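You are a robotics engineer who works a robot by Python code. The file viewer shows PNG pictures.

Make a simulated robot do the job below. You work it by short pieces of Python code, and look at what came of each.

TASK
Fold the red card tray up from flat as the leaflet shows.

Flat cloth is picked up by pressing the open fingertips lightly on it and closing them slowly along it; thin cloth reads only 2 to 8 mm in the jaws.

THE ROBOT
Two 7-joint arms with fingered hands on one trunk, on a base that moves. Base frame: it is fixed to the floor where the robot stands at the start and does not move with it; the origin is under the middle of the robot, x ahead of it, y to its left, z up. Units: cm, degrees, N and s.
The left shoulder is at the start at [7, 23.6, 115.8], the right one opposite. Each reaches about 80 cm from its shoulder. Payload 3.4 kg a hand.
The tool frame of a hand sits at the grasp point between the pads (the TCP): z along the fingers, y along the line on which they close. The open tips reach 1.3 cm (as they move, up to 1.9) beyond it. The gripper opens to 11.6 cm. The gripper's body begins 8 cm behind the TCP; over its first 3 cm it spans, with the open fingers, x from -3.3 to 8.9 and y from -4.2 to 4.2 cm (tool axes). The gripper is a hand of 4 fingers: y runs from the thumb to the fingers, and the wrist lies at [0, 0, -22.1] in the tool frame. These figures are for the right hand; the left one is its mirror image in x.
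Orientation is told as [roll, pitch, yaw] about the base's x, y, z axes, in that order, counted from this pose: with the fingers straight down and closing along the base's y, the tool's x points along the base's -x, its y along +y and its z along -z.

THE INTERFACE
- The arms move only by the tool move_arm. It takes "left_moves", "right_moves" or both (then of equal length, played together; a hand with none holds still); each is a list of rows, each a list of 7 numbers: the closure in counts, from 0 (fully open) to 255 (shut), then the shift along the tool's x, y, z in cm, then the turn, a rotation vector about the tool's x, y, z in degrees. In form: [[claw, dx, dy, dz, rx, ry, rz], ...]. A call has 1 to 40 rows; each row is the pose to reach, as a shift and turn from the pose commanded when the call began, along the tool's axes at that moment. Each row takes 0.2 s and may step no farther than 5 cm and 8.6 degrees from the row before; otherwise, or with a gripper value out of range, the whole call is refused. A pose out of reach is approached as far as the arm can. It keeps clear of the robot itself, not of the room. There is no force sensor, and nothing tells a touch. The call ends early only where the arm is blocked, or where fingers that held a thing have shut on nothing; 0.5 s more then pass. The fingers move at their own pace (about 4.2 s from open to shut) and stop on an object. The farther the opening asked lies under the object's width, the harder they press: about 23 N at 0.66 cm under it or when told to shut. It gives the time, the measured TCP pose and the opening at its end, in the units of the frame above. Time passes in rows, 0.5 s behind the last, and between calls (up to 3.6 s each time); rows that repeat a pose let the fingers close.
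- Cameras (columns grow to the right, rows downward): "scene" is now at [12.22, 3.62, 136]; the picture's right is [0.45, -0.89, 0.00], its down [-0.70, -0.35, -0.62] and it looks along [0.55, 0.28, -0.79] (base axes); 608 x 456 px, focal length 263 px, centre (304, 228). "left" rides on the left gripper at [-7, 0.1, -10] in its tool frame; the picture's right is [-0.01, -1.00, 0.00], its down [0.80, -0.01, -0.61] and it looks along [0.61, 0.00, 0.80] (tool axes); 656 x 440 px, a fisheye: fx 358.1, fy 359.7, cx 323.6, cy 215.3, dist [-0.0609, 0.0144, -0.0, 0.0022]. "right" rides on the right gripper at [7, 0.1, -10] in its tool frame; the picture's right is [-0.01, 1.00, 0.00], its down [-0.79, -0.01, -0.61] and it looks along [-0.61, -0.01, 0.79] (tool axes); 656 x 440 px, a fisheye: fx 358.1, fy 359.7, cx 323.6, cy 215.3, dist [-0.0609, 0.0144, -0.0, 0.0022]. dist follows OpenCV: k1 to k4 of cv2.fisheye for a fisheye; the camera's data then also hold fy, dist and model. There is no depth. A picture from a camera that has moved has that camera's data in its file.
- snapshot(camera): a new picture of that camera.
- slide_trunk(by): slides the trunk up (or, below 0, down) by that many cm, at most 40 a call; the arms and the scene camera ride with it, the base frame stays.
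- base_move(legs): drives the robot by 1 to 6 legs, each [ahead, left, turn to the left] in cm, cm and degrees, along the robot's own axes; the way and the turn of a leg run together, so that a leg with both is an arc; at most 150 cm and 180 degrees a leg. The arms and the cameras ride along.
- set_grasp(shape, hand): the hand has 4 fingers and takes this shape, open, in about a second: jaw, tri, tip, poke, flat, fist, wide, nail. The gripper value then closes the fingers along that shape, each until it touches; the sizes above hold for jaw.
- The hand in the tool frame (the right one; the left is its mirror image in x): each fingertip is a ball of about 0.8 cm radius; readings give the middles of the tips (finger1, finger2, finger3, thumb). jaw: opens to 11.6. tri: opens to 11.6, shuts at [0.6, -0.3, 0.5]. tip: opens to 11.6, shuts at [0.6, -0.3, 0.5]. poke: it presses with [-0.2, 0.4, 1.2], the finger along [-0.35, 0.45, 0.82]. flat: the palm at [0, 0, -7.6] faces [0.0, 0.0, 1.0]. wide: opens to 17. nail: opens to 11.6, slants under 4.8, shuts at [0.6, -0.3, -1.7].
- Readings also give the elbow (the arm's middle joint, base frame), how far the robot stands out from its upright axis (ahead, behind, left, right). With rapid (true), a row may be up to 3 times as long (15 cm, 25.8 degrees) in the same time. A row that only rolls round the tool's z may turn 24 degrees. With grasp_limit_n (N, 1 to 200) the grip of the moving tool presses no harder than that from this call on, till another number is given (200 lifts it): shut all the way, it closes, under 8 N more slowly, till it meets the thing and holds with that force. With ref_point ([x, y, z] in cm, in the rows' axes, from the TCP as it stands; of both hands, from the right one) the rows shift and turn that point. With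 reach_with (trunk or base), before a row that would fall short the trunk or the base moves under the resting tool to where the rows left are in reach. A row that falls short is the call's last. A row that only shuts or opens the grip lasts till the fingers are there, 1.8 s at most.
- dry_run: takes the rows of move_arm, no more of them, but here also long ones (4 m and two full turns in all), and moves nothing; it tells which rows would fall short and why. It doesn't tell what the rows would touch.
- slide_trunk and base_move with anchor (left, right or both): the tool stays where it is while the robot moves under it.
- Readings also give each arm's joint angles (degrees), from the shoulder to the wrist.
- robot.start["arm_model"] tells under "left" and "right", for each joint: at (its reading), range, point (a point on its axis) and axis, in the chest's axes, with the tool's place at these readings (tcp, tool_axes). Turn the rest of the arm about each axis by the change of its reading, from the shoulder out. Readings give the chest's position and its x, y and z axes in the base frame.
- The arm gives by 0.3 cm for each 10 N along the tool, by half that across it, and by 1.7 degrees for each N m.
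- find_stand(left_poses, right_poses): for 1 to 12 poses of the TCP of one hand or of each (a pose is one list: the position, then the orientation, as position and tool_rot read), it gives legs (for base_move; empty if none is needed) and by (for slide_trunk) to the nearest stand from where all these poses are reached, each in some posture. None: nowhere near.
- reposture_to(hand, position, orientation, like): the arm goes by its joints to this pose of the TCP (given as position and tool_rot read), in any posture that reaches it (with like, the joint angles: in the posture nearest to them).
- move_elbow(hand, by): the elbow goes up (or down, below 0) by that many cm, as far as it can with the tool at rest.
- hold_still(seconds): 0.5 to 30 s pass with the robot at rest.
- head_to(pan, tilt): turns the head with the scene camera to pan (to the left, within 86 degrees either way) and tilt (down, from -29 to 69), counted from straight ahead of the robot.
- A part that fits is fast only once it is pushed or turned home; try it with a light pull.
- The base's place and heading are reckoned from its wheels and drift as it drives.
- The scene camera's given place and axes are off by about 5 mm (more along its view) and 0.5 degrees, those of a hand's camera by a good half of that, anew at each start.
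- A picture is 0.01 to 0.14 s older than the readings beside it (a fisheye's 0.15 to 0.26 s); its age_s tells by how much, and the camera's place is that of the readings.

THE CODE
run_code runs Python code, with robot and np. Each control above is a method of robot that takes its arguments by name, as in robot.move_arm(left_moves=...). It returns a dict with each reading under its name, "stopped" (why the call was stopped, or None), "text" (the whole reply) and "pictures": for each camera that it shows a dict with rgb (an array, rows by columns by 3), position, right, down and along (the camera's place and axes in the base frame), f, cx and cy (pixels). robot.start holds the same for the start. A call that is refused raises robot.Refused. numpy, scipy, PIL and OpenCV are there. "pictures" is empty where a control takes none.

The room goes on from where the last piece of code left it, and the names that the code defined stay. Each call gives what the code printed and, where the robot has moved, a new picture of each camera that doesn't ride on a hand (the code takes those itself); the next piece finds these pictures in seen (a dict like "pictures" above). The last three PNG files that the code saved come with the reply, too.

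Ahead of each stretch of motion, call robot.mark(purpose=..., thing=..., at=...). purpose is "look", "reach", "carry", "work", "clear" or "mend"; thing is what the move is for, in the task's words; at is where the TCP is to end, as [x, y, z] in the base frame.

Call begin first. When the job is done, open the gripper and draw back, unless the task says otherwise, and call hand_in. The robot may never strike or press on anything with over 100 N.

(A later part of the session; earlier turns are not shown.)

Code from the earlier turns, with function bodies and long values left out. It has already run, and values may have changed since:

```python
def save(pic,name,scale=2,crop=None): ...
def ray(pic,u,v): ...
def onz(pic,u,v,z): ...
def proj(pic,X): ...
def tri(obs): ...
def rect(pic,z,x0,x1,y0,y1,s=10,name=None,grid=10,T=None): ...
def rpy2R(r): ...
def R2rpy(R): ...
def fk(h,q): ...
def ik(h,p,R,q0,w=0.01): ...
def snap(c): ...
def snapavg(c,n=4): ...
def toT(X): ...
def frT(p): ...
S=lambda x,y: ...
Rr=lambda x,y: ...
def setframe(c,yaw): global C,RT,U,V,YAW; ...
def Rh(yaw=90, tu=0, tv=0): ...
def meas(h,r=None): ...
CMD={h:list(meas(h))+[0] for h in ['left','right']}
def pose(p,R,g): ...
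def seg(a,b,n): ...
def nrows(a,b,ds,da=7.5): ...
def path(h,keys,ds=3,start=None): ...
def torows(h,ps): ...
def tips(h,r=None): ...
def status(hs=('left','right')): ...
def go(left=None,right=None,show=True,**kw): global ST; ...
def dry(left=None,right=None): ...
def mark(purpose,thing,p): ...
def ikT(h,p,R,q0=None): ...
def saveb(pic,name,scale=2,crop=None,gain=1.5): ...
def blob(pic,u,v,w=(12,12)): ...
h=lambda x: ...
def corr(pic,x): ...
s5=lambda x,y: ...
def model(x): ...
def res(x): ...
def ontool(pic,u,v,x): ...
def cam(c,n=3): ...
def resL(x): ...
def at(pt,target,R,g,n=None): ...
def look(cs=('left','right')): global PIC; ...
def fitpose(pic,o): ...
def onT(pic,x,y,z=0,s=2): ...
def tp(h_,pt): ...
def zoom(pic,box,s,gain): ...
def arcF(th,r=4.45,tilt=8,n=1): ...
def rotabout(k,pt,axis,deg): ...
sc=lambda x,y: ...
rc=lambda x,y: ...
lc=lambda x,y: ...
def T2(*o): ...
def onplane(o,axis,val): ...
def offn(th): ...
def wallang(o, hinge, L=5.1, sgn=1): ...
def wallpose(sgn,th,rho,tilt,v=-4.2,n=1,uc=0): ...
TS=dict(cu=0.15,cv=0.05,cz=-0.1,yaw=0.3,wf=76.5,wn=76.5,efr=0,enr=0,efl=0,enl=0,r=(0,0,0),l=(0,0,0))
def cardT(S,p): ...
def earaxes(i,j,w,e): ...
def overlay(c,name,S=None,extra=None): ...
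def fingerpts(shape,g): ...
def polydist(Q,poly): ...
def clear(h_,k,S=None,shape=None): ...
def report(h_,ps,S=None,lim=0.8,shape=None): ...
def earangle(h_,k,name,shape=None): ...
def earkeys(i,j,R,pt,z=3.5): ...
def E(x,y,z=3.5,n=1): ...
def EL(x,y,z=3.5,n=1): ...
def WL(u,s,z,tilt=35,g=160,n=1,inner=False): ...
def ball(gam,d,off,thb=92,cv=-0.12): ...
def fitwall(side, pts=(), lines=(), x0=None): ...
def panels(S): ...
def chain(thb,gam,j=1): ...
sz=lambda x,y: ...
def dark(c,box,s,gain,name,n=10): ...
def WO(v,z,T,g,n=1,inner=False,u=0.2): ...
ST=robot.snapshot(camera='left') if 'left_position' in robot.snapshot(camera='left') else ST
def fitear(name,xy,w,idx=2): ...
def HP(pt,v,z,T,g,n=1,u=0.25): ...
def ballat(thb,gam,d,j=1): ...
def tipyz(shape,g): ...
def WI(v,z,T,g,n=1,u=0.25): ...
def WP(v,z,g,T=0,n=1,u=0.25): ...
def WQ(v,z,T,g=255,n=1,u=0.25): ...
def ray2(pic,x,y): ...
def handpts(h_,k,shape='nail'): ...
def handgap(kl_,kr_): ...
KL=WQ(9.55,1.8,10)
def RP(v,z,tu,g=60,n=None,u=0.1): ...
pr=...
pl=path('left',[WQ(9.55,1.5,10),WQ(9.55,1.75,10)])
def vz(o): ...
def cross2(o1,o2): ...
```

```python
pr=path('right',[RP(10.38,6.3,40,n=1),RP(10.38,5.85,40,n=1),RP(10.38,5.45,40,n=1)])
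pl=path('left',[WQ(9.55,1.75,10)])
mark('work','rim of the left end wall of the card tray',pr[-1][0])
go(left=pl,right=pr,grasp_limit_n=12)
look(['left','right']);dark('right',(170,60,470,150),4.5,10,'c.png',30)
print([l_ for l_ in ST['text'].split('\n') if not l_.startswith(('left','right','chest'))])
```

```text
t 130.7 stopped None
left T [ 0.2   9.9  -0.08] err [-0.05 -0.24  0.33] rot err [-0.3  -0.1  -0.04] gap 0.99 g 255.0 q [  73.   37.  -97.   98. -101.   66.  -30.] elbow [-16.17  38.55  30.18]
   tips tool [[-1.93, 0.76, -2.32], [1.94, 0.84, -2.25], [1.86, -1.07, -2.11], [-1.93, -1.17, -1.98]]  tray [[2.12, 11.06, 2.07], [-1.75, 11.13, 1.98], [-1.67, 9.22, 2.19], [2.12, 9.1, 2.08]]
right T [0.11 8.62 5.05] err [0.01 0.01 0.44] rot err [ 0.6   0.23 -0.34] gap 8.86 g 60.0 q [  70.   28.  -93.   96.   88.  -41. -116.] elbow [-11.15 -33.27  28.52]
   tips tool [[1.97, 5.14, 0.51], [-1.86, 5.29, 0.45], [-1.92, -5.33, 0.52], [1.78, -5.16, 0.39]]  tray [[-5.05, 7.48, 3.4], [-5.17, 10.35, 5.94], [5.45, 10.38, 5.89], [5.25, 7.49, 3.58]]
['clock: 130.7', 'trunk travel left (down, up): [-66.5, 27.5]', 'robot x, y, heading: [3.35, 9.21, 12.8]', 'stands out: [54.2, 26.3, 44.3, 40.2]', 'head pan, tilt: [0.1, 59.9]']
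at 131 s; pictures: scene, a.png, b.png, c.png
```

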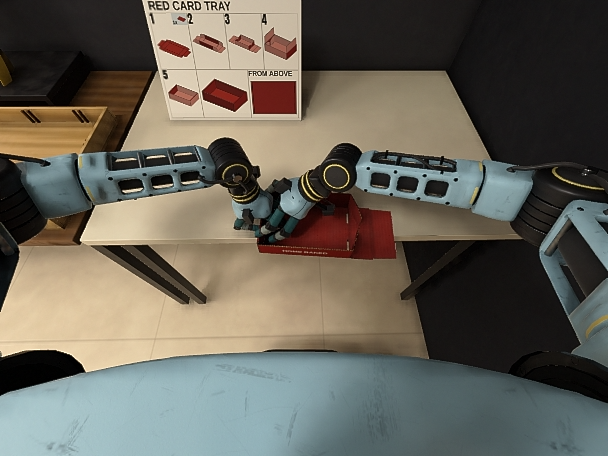

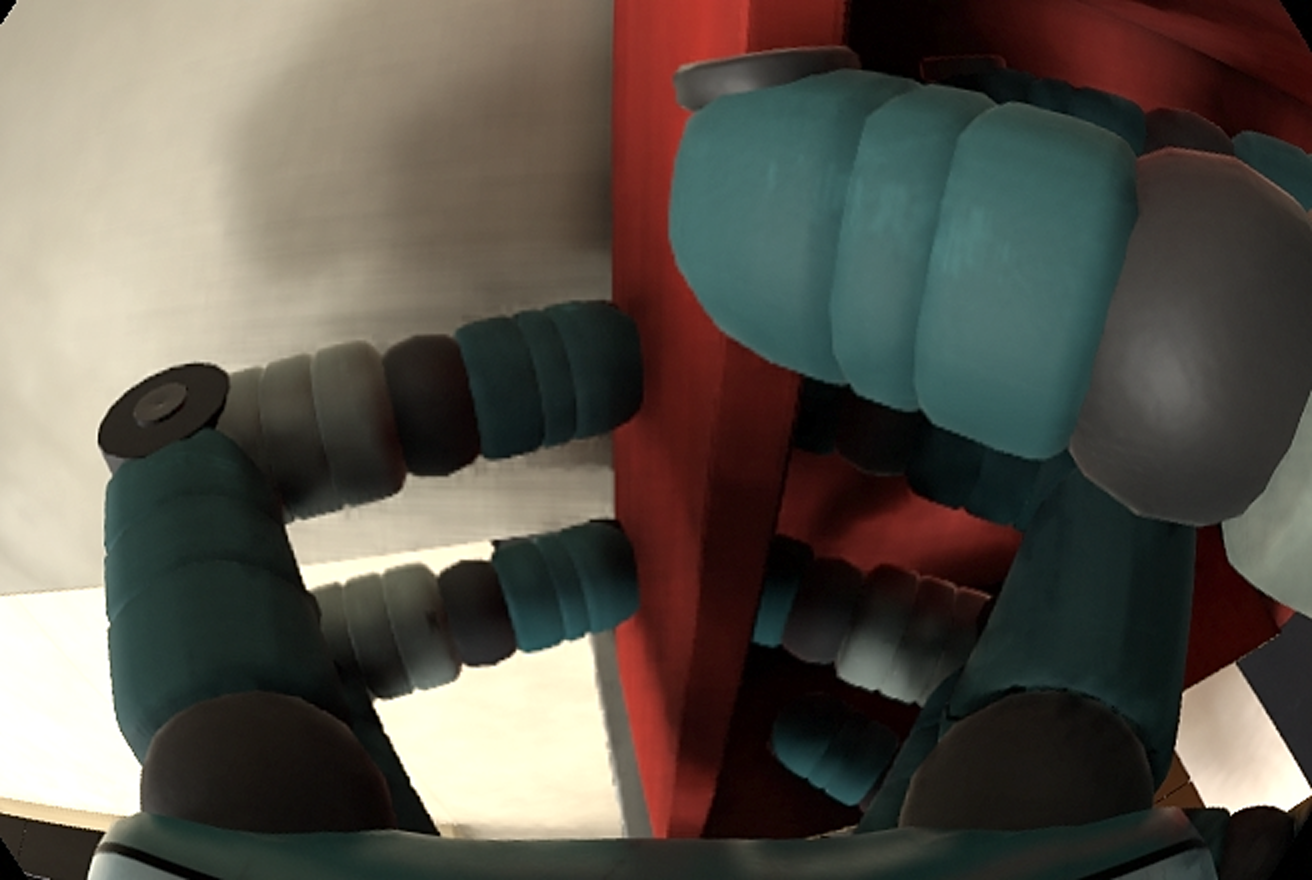

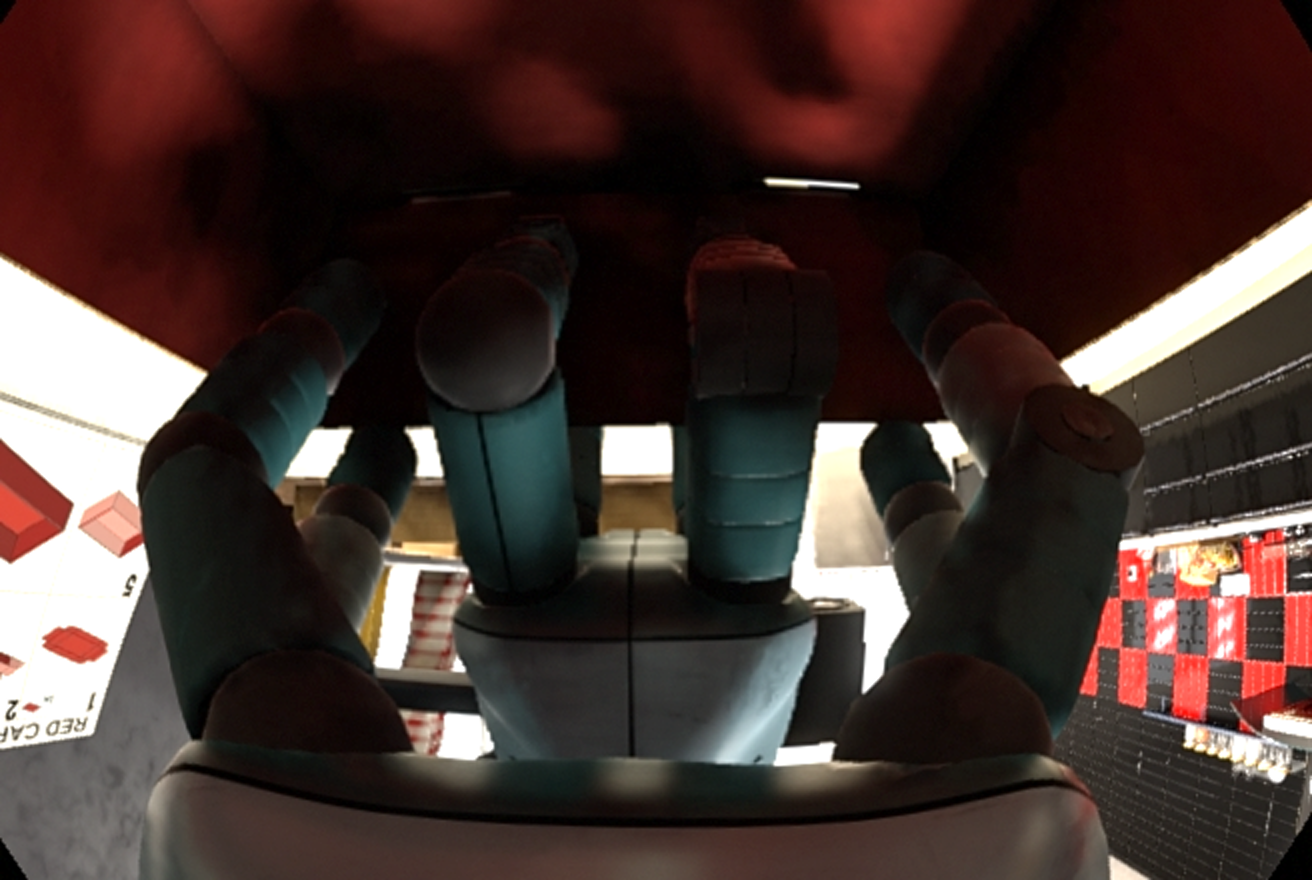

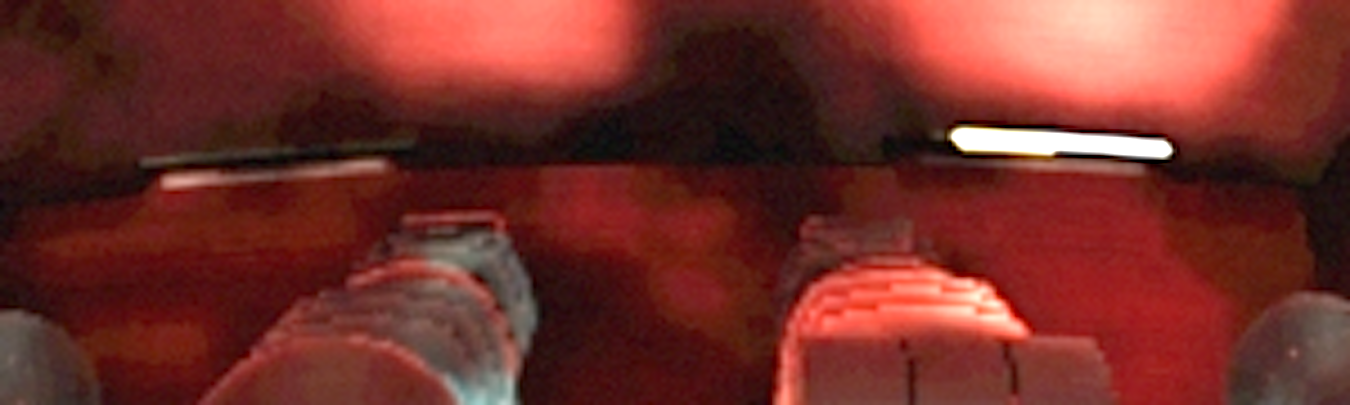

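```python
print('B',cross2(lc(781,500),rc(640,425)))
print('A ray',[onplane(lc(716,400),2,z_) for z_ in (4.9,5.1)],'base',onplane(lc(612,200),2,-0.2))
dk=lambda x,y:(PIC['right'],170+x/4.5-0.39,60+y/4.5-0.39)
print('slot',onplane(dk(1000,129),2,-0.1),onplane(dk(280,148),2,-0.1))
for n_,o_ in (('tab bot',dk(280,165)),('tab top',dk(280,178)),('wall bot',dk(650,164)),('bright end',dk(1000,155))): print(n_,onplane(o_,1,9.9),onplane(o_,2,-0.1))
dark('right',(360,80,450,110),14,3,'a.png',40);dark('right',(190,85,280,115),14,14,'b.png',40);dark('scene',(245,180,400,262),8,1.5,'c.png')
```

```text
B [10.07  5.34]
A ray [array([ 3.56, 10.53,  4.9 ]), array([ 3.71, 10.59,  5.1 ])] base [ 3.38 10.59 -0.2 ]
slot [-3.18  9.86 -0.1 ] [ 3.89  9.89 -0.1 ]
tab bot [3.87 9.9  0.09] [ 3.97 10.21 -0.1 ]
tab top [3.85 9.9  0.25] [ 4.03 10.47 -0.1 ]
wall bot [0.22 9.9  0.31] [ 0.25 10.58 -0.1 ]
bright end [-3.15  9.9   0.18] [-3.25 10.36 -0.1 ]
at 131 s; pictures: a.png, b.png, c.png
```

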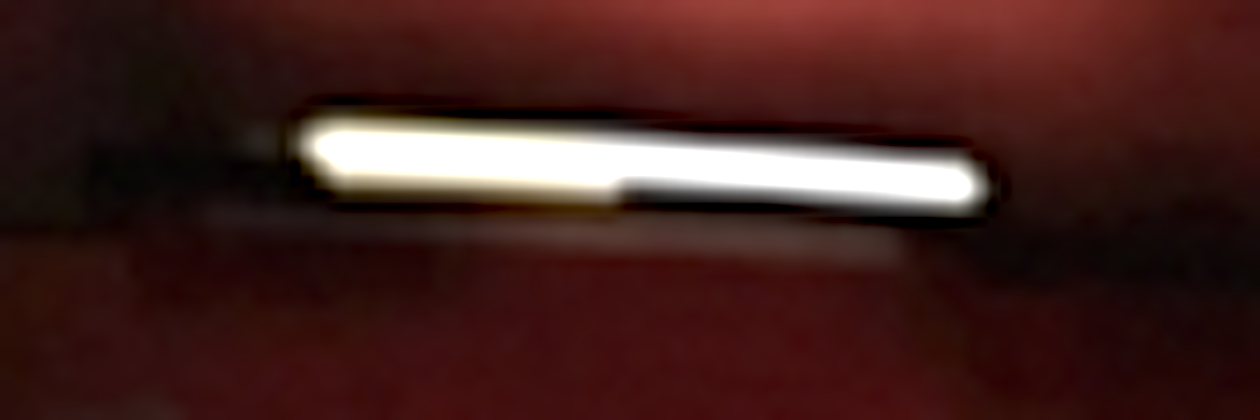

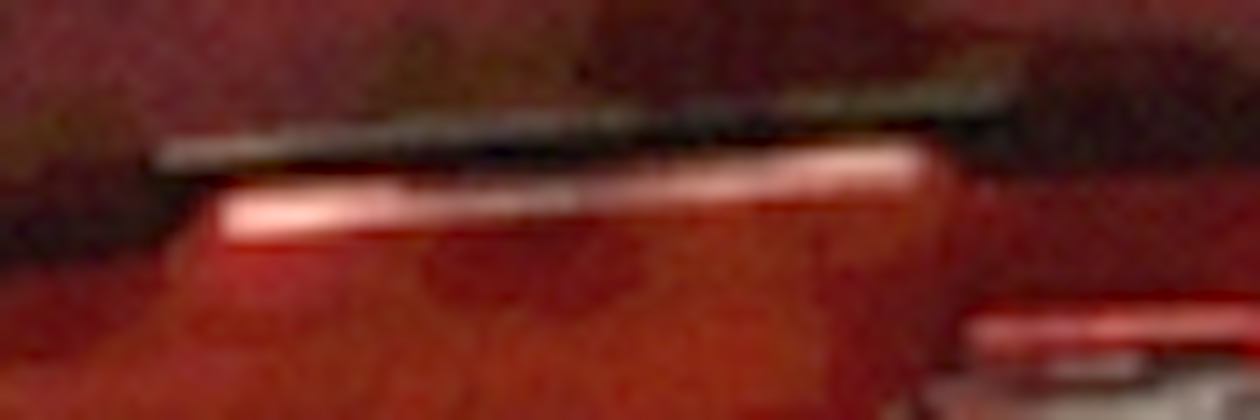

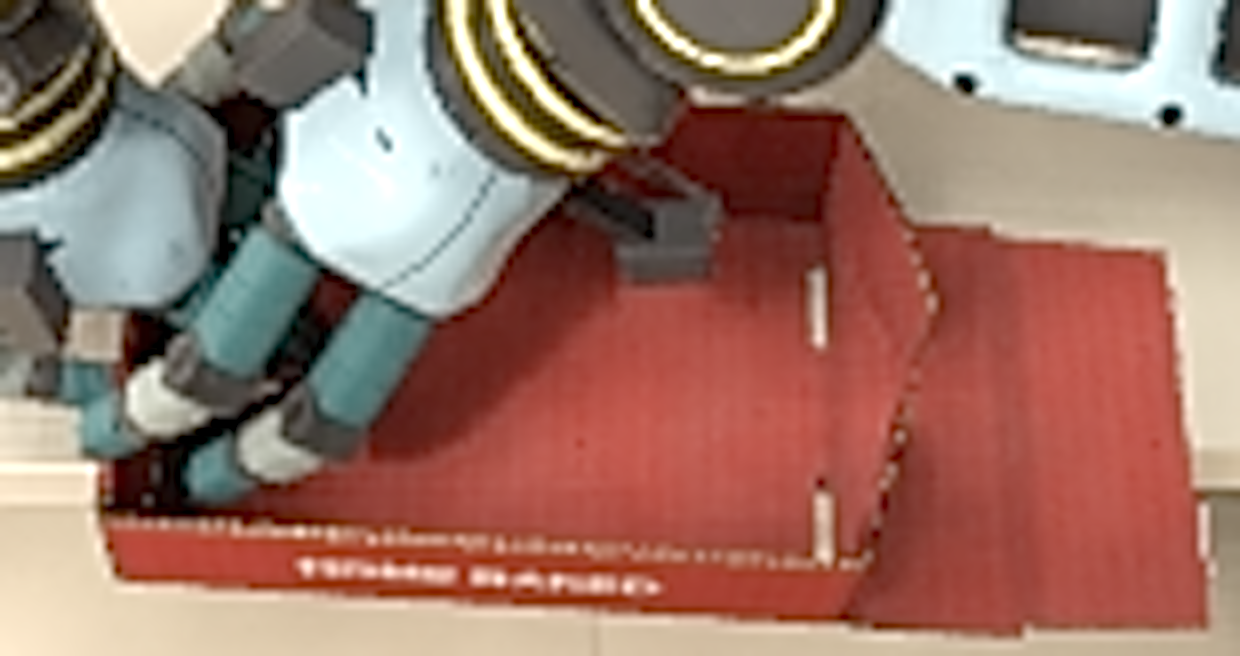

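```python
pr=path('right',[RP(10.3,5.15,40,n=1),RP(10.2,4.85,40,n=1)])
mark('work','rim of the left end wall of the card tray',pr[-1][0])
go(right=pr);status(['left'])
look(['left','right']);dark('right',(170,60,470,150),4.5,10,'c.png',30)
```

```text
t 131.7 stopped None
right T [0.1  8.71 5.02] err [0.   0.28 1.01] rot err [ 1.3   0.22 -0.24] gap 8.77 g 60.0 q [  69.   28.  -93.   96.   88.  -40. -117.] elbow [-11.56 -33.39  28.7 ]
   tips tool [[1.97, 5.14, 0.51], [-1.8, 5.48, 0.36], [-1.92, -5.33, 0.42], [1.78, -5.16, 0.39]]  tray [[-5.05, 7.59, 3.36], [-5.37, 10.32, 5.96], [5.44, 10.4, 5.95], [5.25, 7.61, 3.54]]
t 131.7 stopped None
left T [ 0.18  9.91 -0.08] err [-0.07 -0.22  0.33] rot err [-0.3  -0.1  -0.14] gap 0.99 g 255.0 q [  73.   36.  -97.   98. -101.   66.  -30.] elbow [-16.26  38.36  30.1 ]
   tips tool [[-1.93, 0.76, -2.32], [1.94, 0.84, -2.25], [1.86, -1.07, -2.11], [-1.93, -1.17, -1.98]]  tray [[2.11, 11.07, 2.07], [-1.76, 11.15, 1.98], [-1.69, 9.24, 2.19], [2.1, 9.11, 2.08]]
at 132 s; pictures: scene, a.png, b.png, c.png
```

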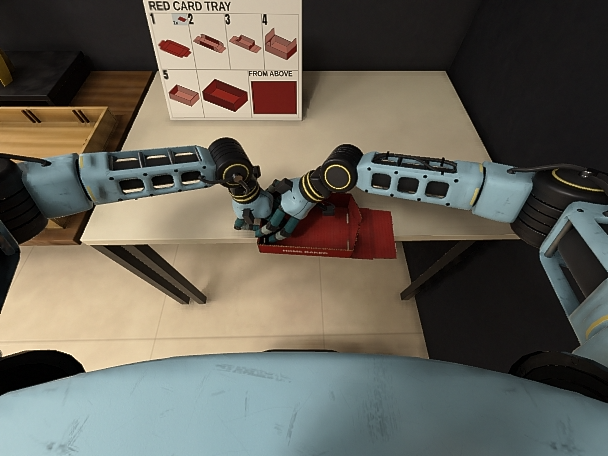

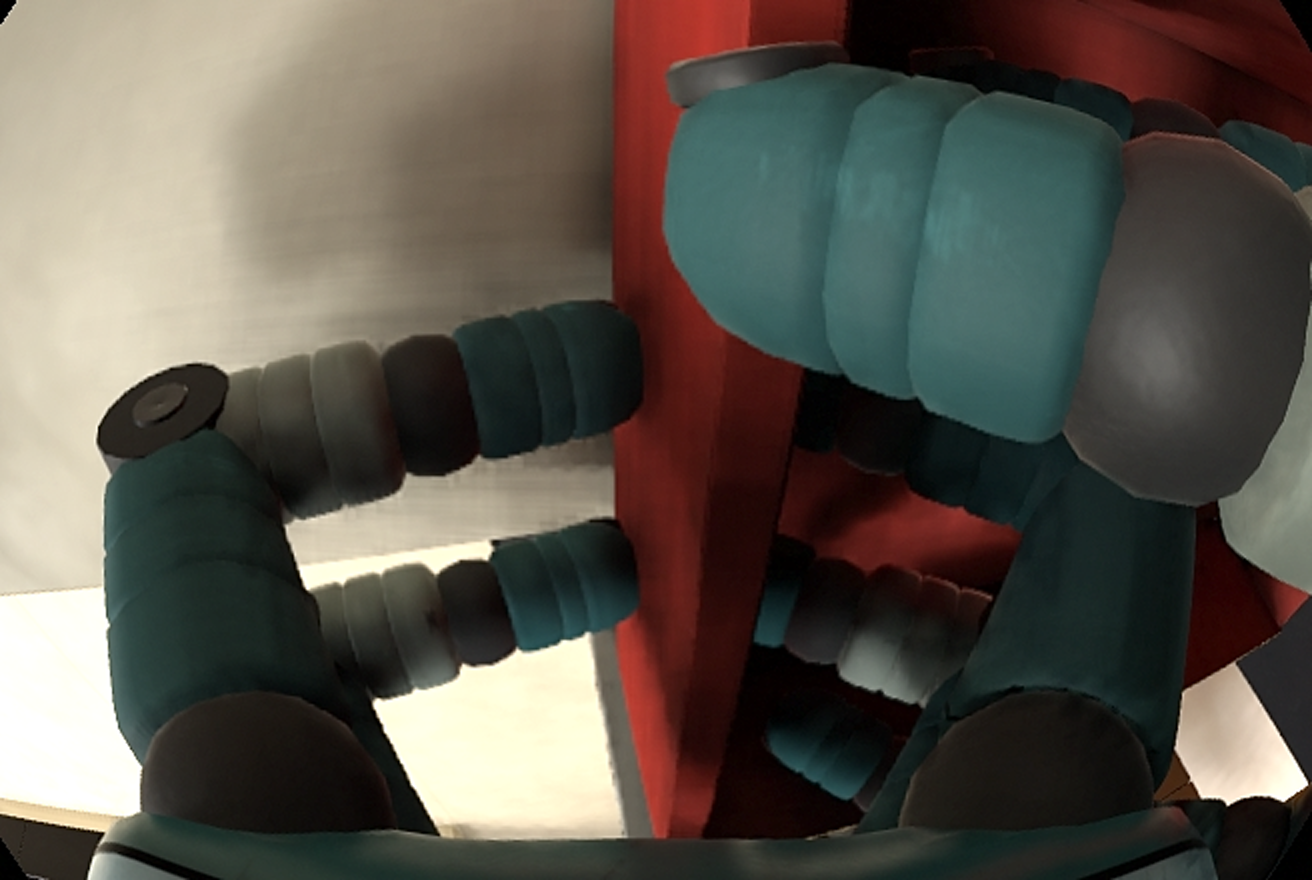

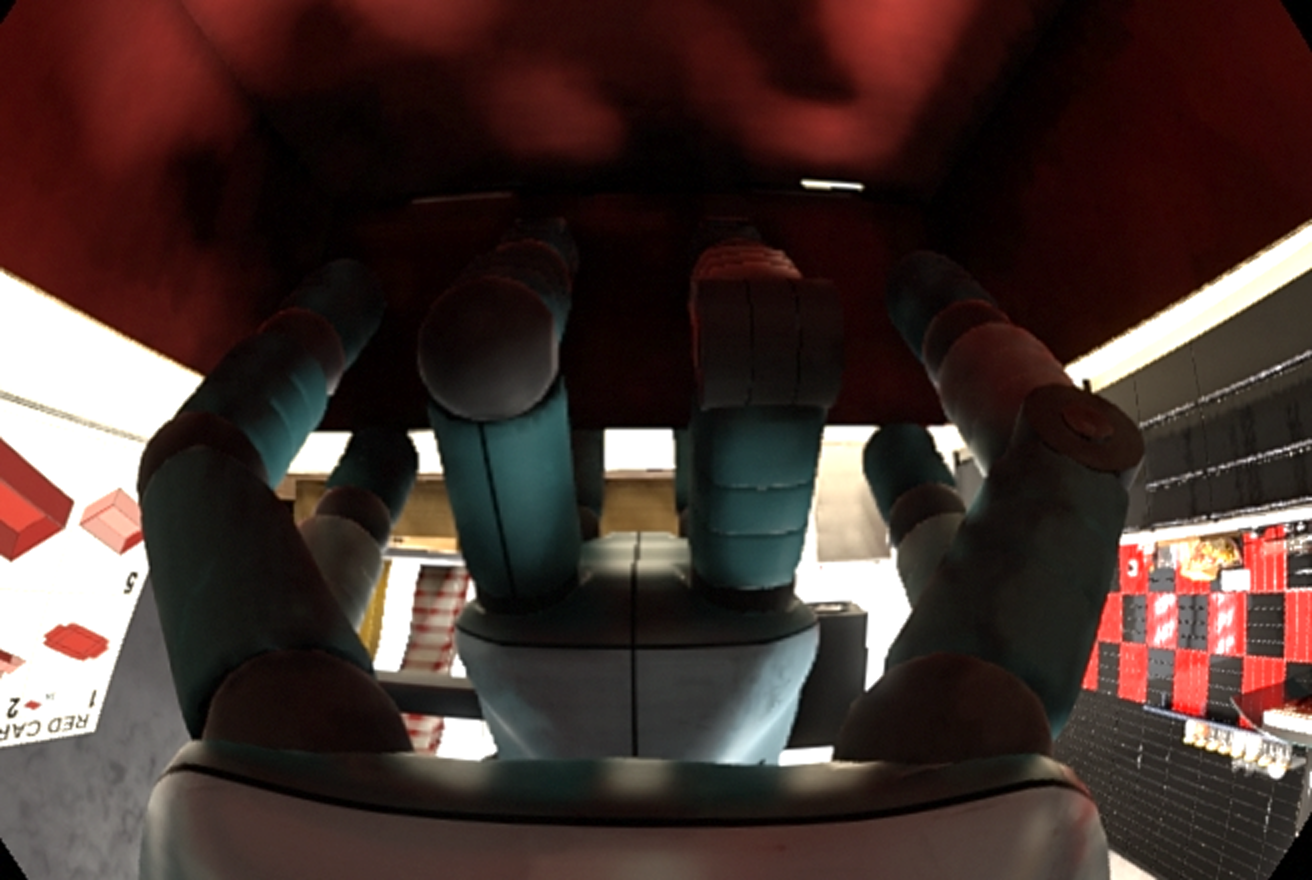

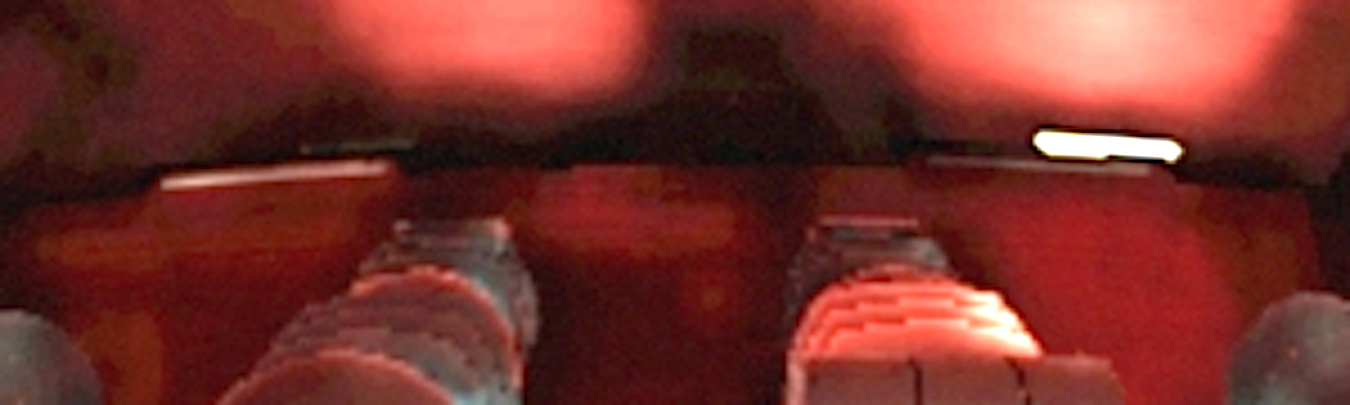

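```python
k_=list(CMD['left']);k_[2]=222
mark('work','left inner wall of the card tray',k_[0])
go(left=[k_]);status(['right'])
look(['left','right']);dark('right',(170,60,470,150),4.5,10,'c.png',30)
```

```text
t 133.5 stopped None
left T [ 0.08 10.09 -0.49] err [-0.17 -0.04 -0.08] rot err [-0.2   0.   -0.14] gap 1.44 g 222 q [  72.   36.  -97.   97. -101.   66.  -31.] elbow [-16.2   37.79  30.23]
   tips tool [[-1.89, 0.99, -2.28], [1.9, 0.87, -2.29], [1.86, -1.27, -2.08], [-1.91, -1.26, -2.0]]  tray [[1.97, 11.47, 1.58], [-1.82, 11.36, 1.61], [-1.79, 9.21, 1.79], [1.98, 9.2, 1.71]]
t 133.5 stopped None
right T [0.04 8.68 5.01] err [-0.06  0.25  1.  ] rot err [ 1.3   0.15 -0.31] gap 8.82 g 60.0 q [  69.   29.  -93.   96.   88.  -40. -117.] elbow [-11.66 -33.39  28.44]
   tips tool [[1.97, 5.14, 0.51], [-1.86, 5.32, 0.43], [-1.96, -5.3, 0.48], [1.78, -5.16, 0.39]]  tray [[-5.11, 7.56, 3.34], [-5.26, 10.39, 5.93], [5.36, 10.44, 5.93], [5.2, 7.57, 3.53]]
at 134 s; pictures: scene, a.png, b.png, c.png
```

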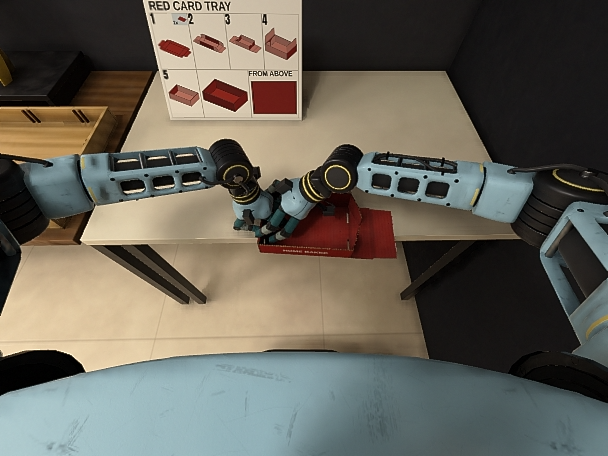

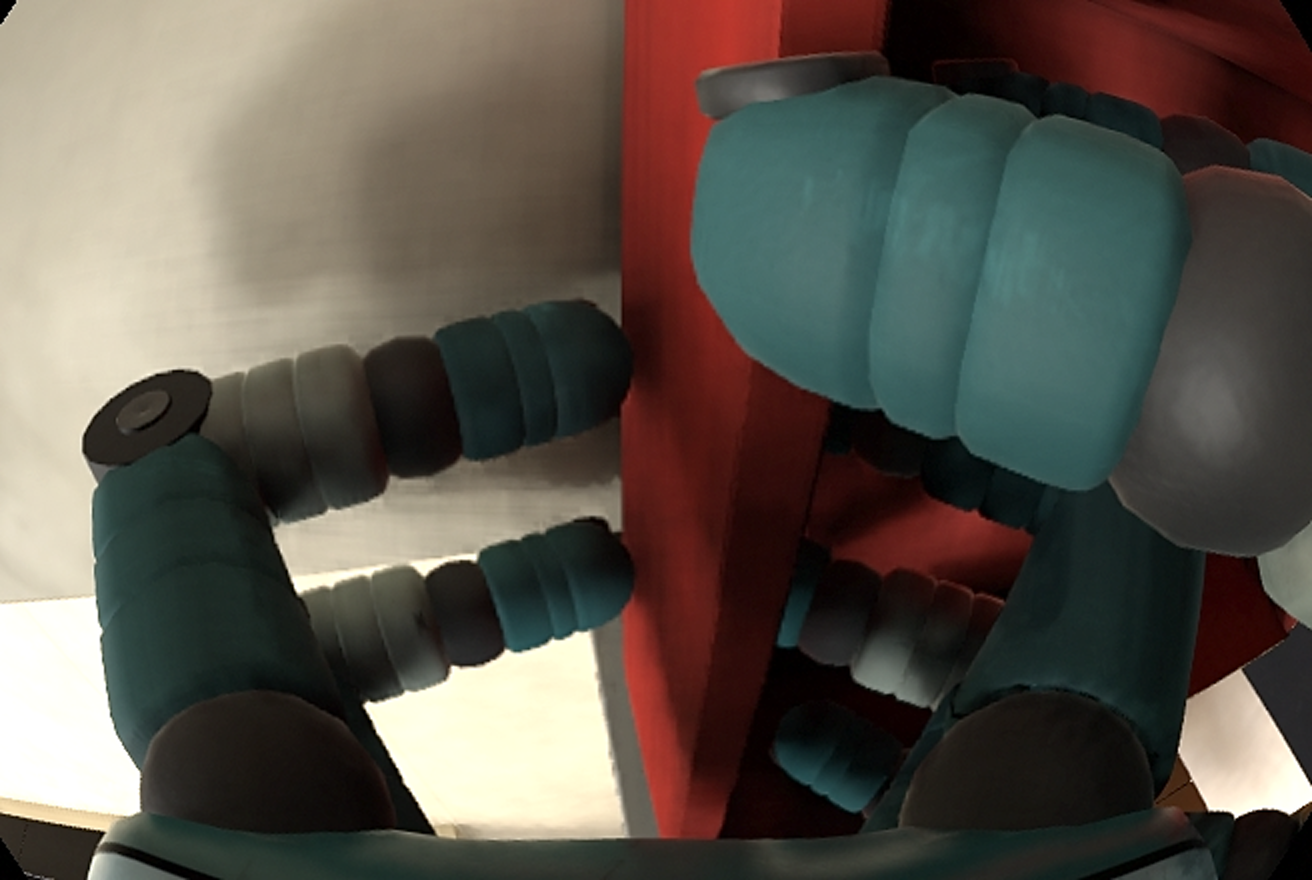

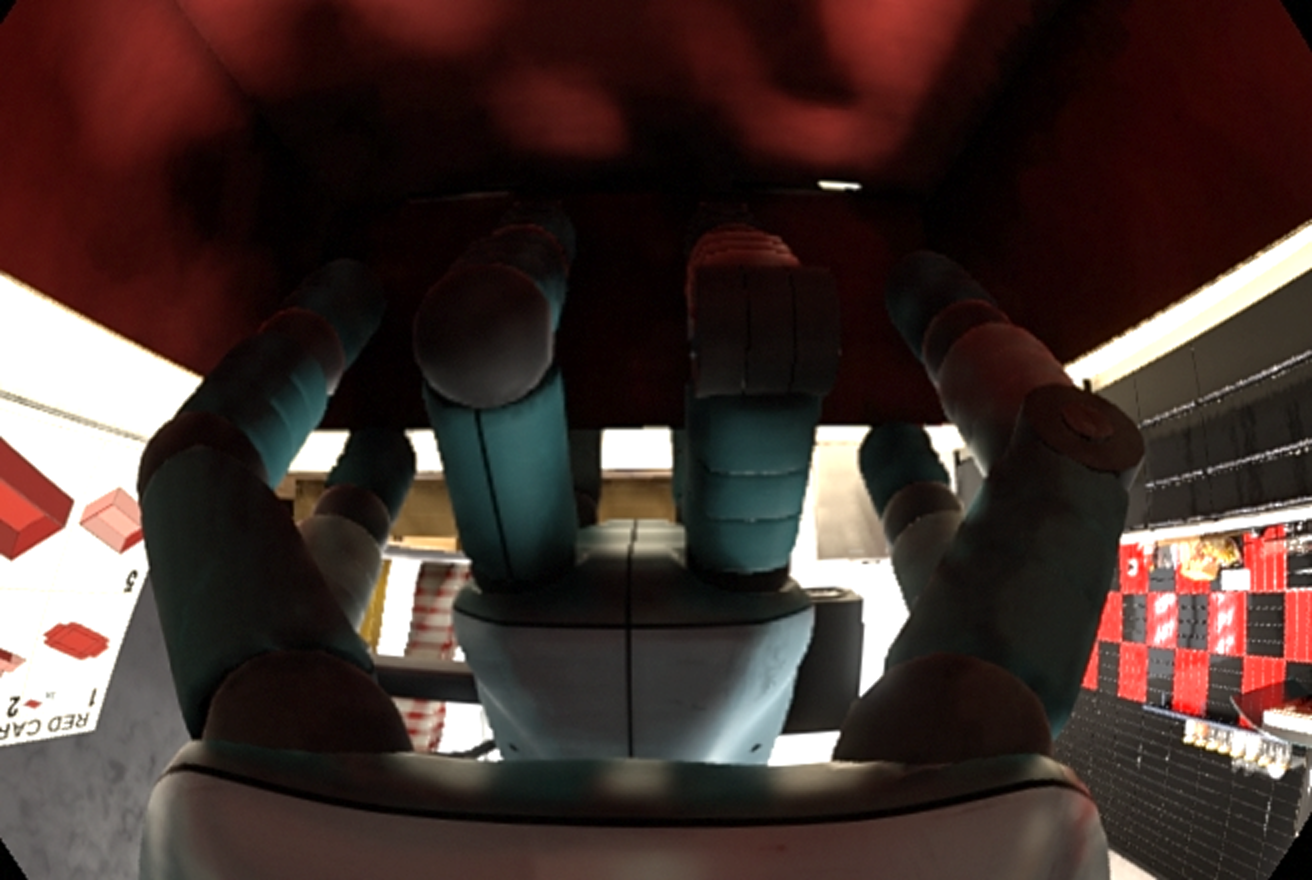

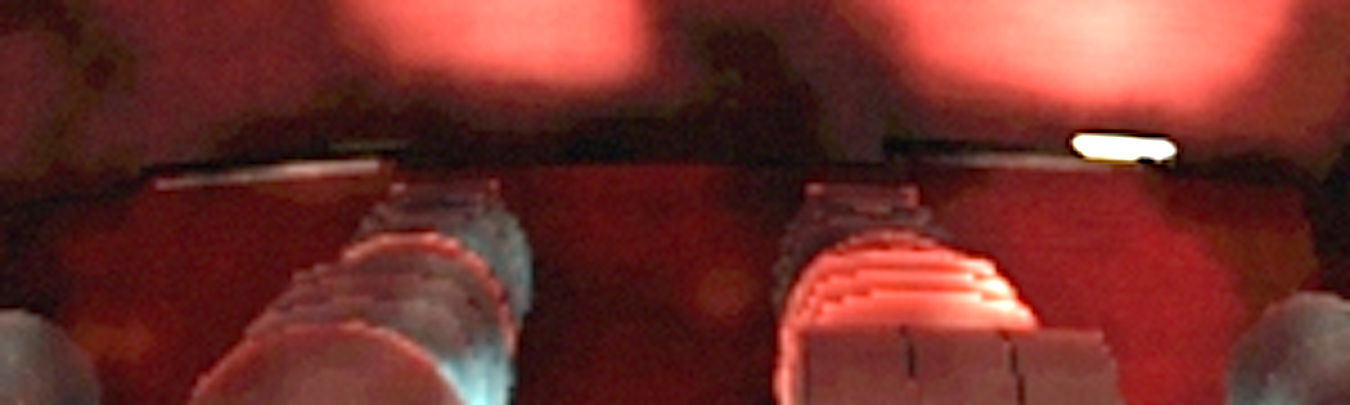

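```python
k_=list(CMD['left']);k_[2]=188
mark('clear','left inner wall of the card tray',k_[0])
go(left=[k_],grasp_limit_n=200);status(['right'])
look(['left','right']);dark('right',(170,60,470,150),4.5,10,'c.png',30)
```

```text
t 134.6 stopped None
left T [ 0.1  10.11 -0.49] err [-0.15 -0.03 -0.08] rot err [-0.3   0.   -0.14] gap 3.09 g 188 q [  72.   36.  -97.   97. -101.   66.  -31.] elbow [-16.4   38.2   30.09]
   tips tool [[-1.95, 2.32, -1.69], [1.85, 2.15, -1.78], [1.83, -2.33, -1.79], [-1.9, -2.34, -1.69]]  tray [[2.06, 12.69, 0.76], [-1.74, 12.55, 0.88], [-1.73, 8.14, 1.69], [2.0, 8.1, 1.59]]
t 134.6 stopped None
right T [0.04 8.68 5.  ] err [-0.06  0.25  0.99] rot err [ 1.2   0.07 -0.27] gap 8.83 g 60.0 q [  69.   29.  -93.   96.   88.  -40. -117.] elbow [-11.66 -33.39  28.44]
   tips tool [[1.97, 5.14, 0.51], [-1.92, 5.27, 0.43], [-1.96, -5.3, 0.48], [1.78, -5.16, 0.39]]  tray [[-5.1, 7.55, 3.33], [-5.22, 10.43, 5.95], [5.35, 10.44, 5.93], [5.2, 7.57, 3.53]]
at 135 s; pictures: scene, a.png, b.png, c.png
```

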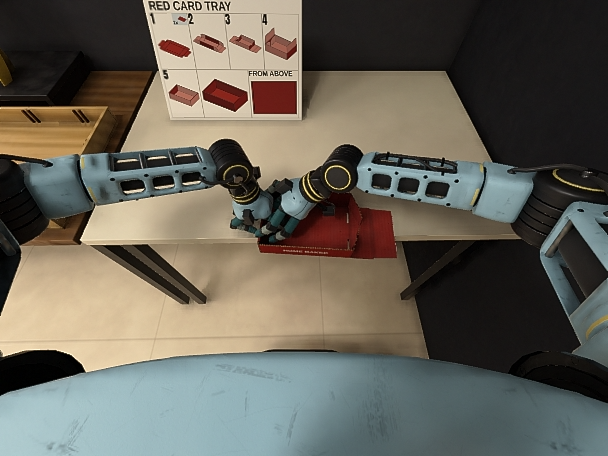

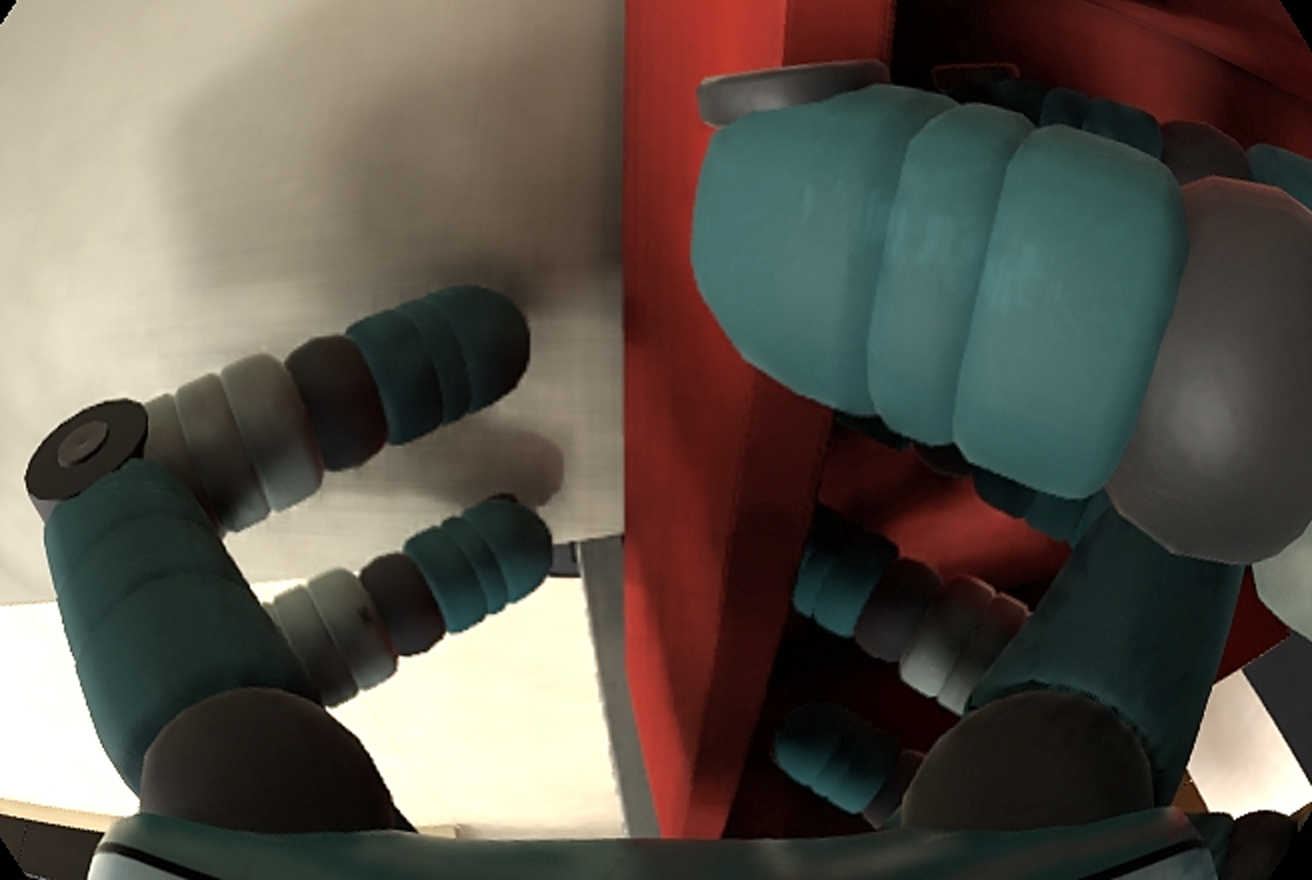

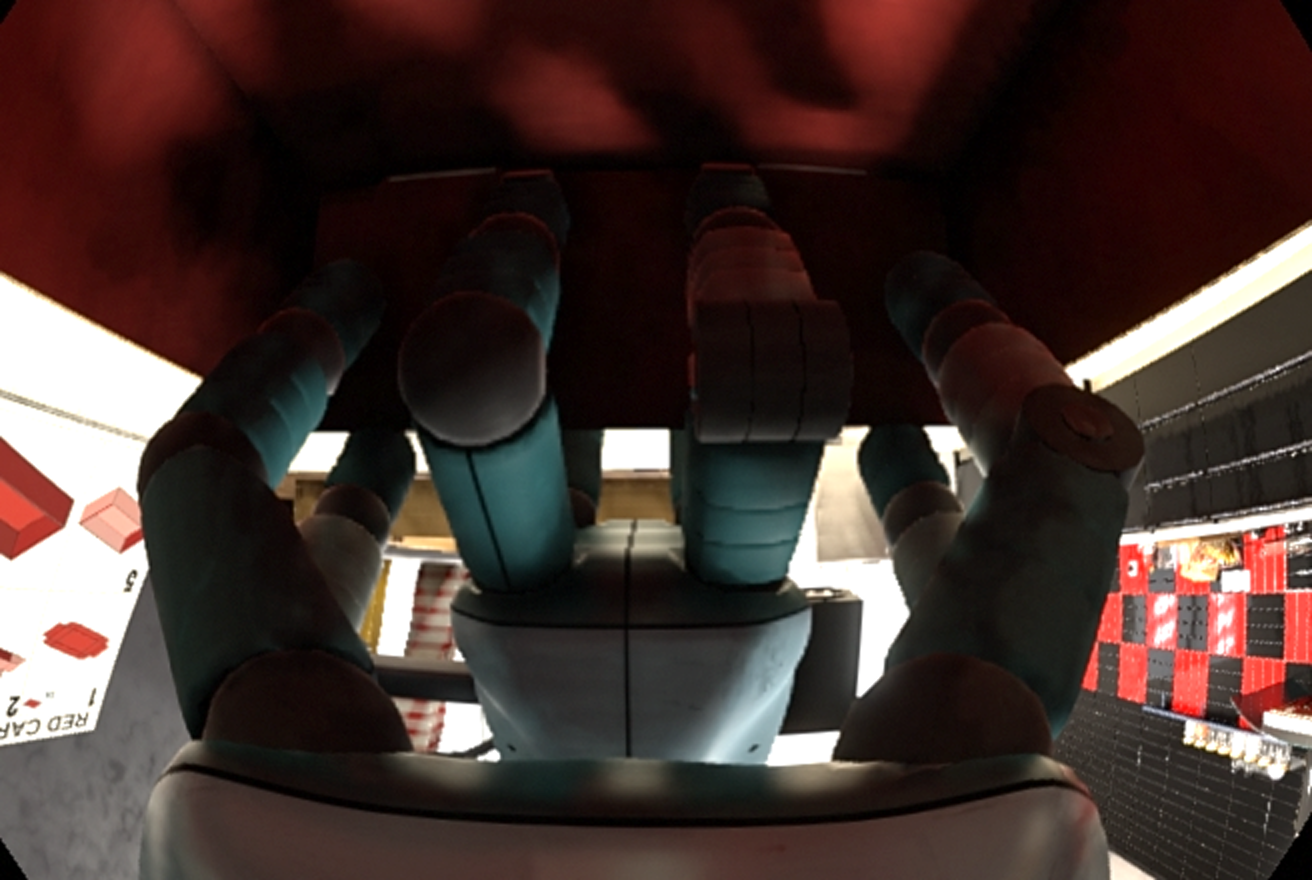

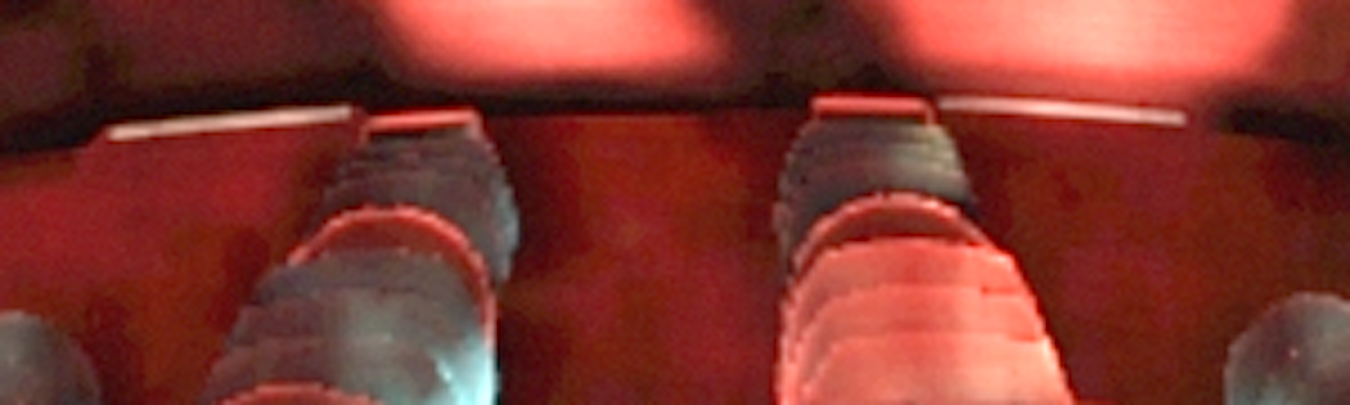

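```python
PIC['scene']=cam('scene',20)
TS['cv']=-0.08;TS['l']=(91,42,130)
overlay('scene','a.png');dark('scene',(245,180,400,262),9,1.3,'b.png',30);overlay('right','c.png')
```

```text
at 135 s; pictures: a.png, b.png, c.png
```

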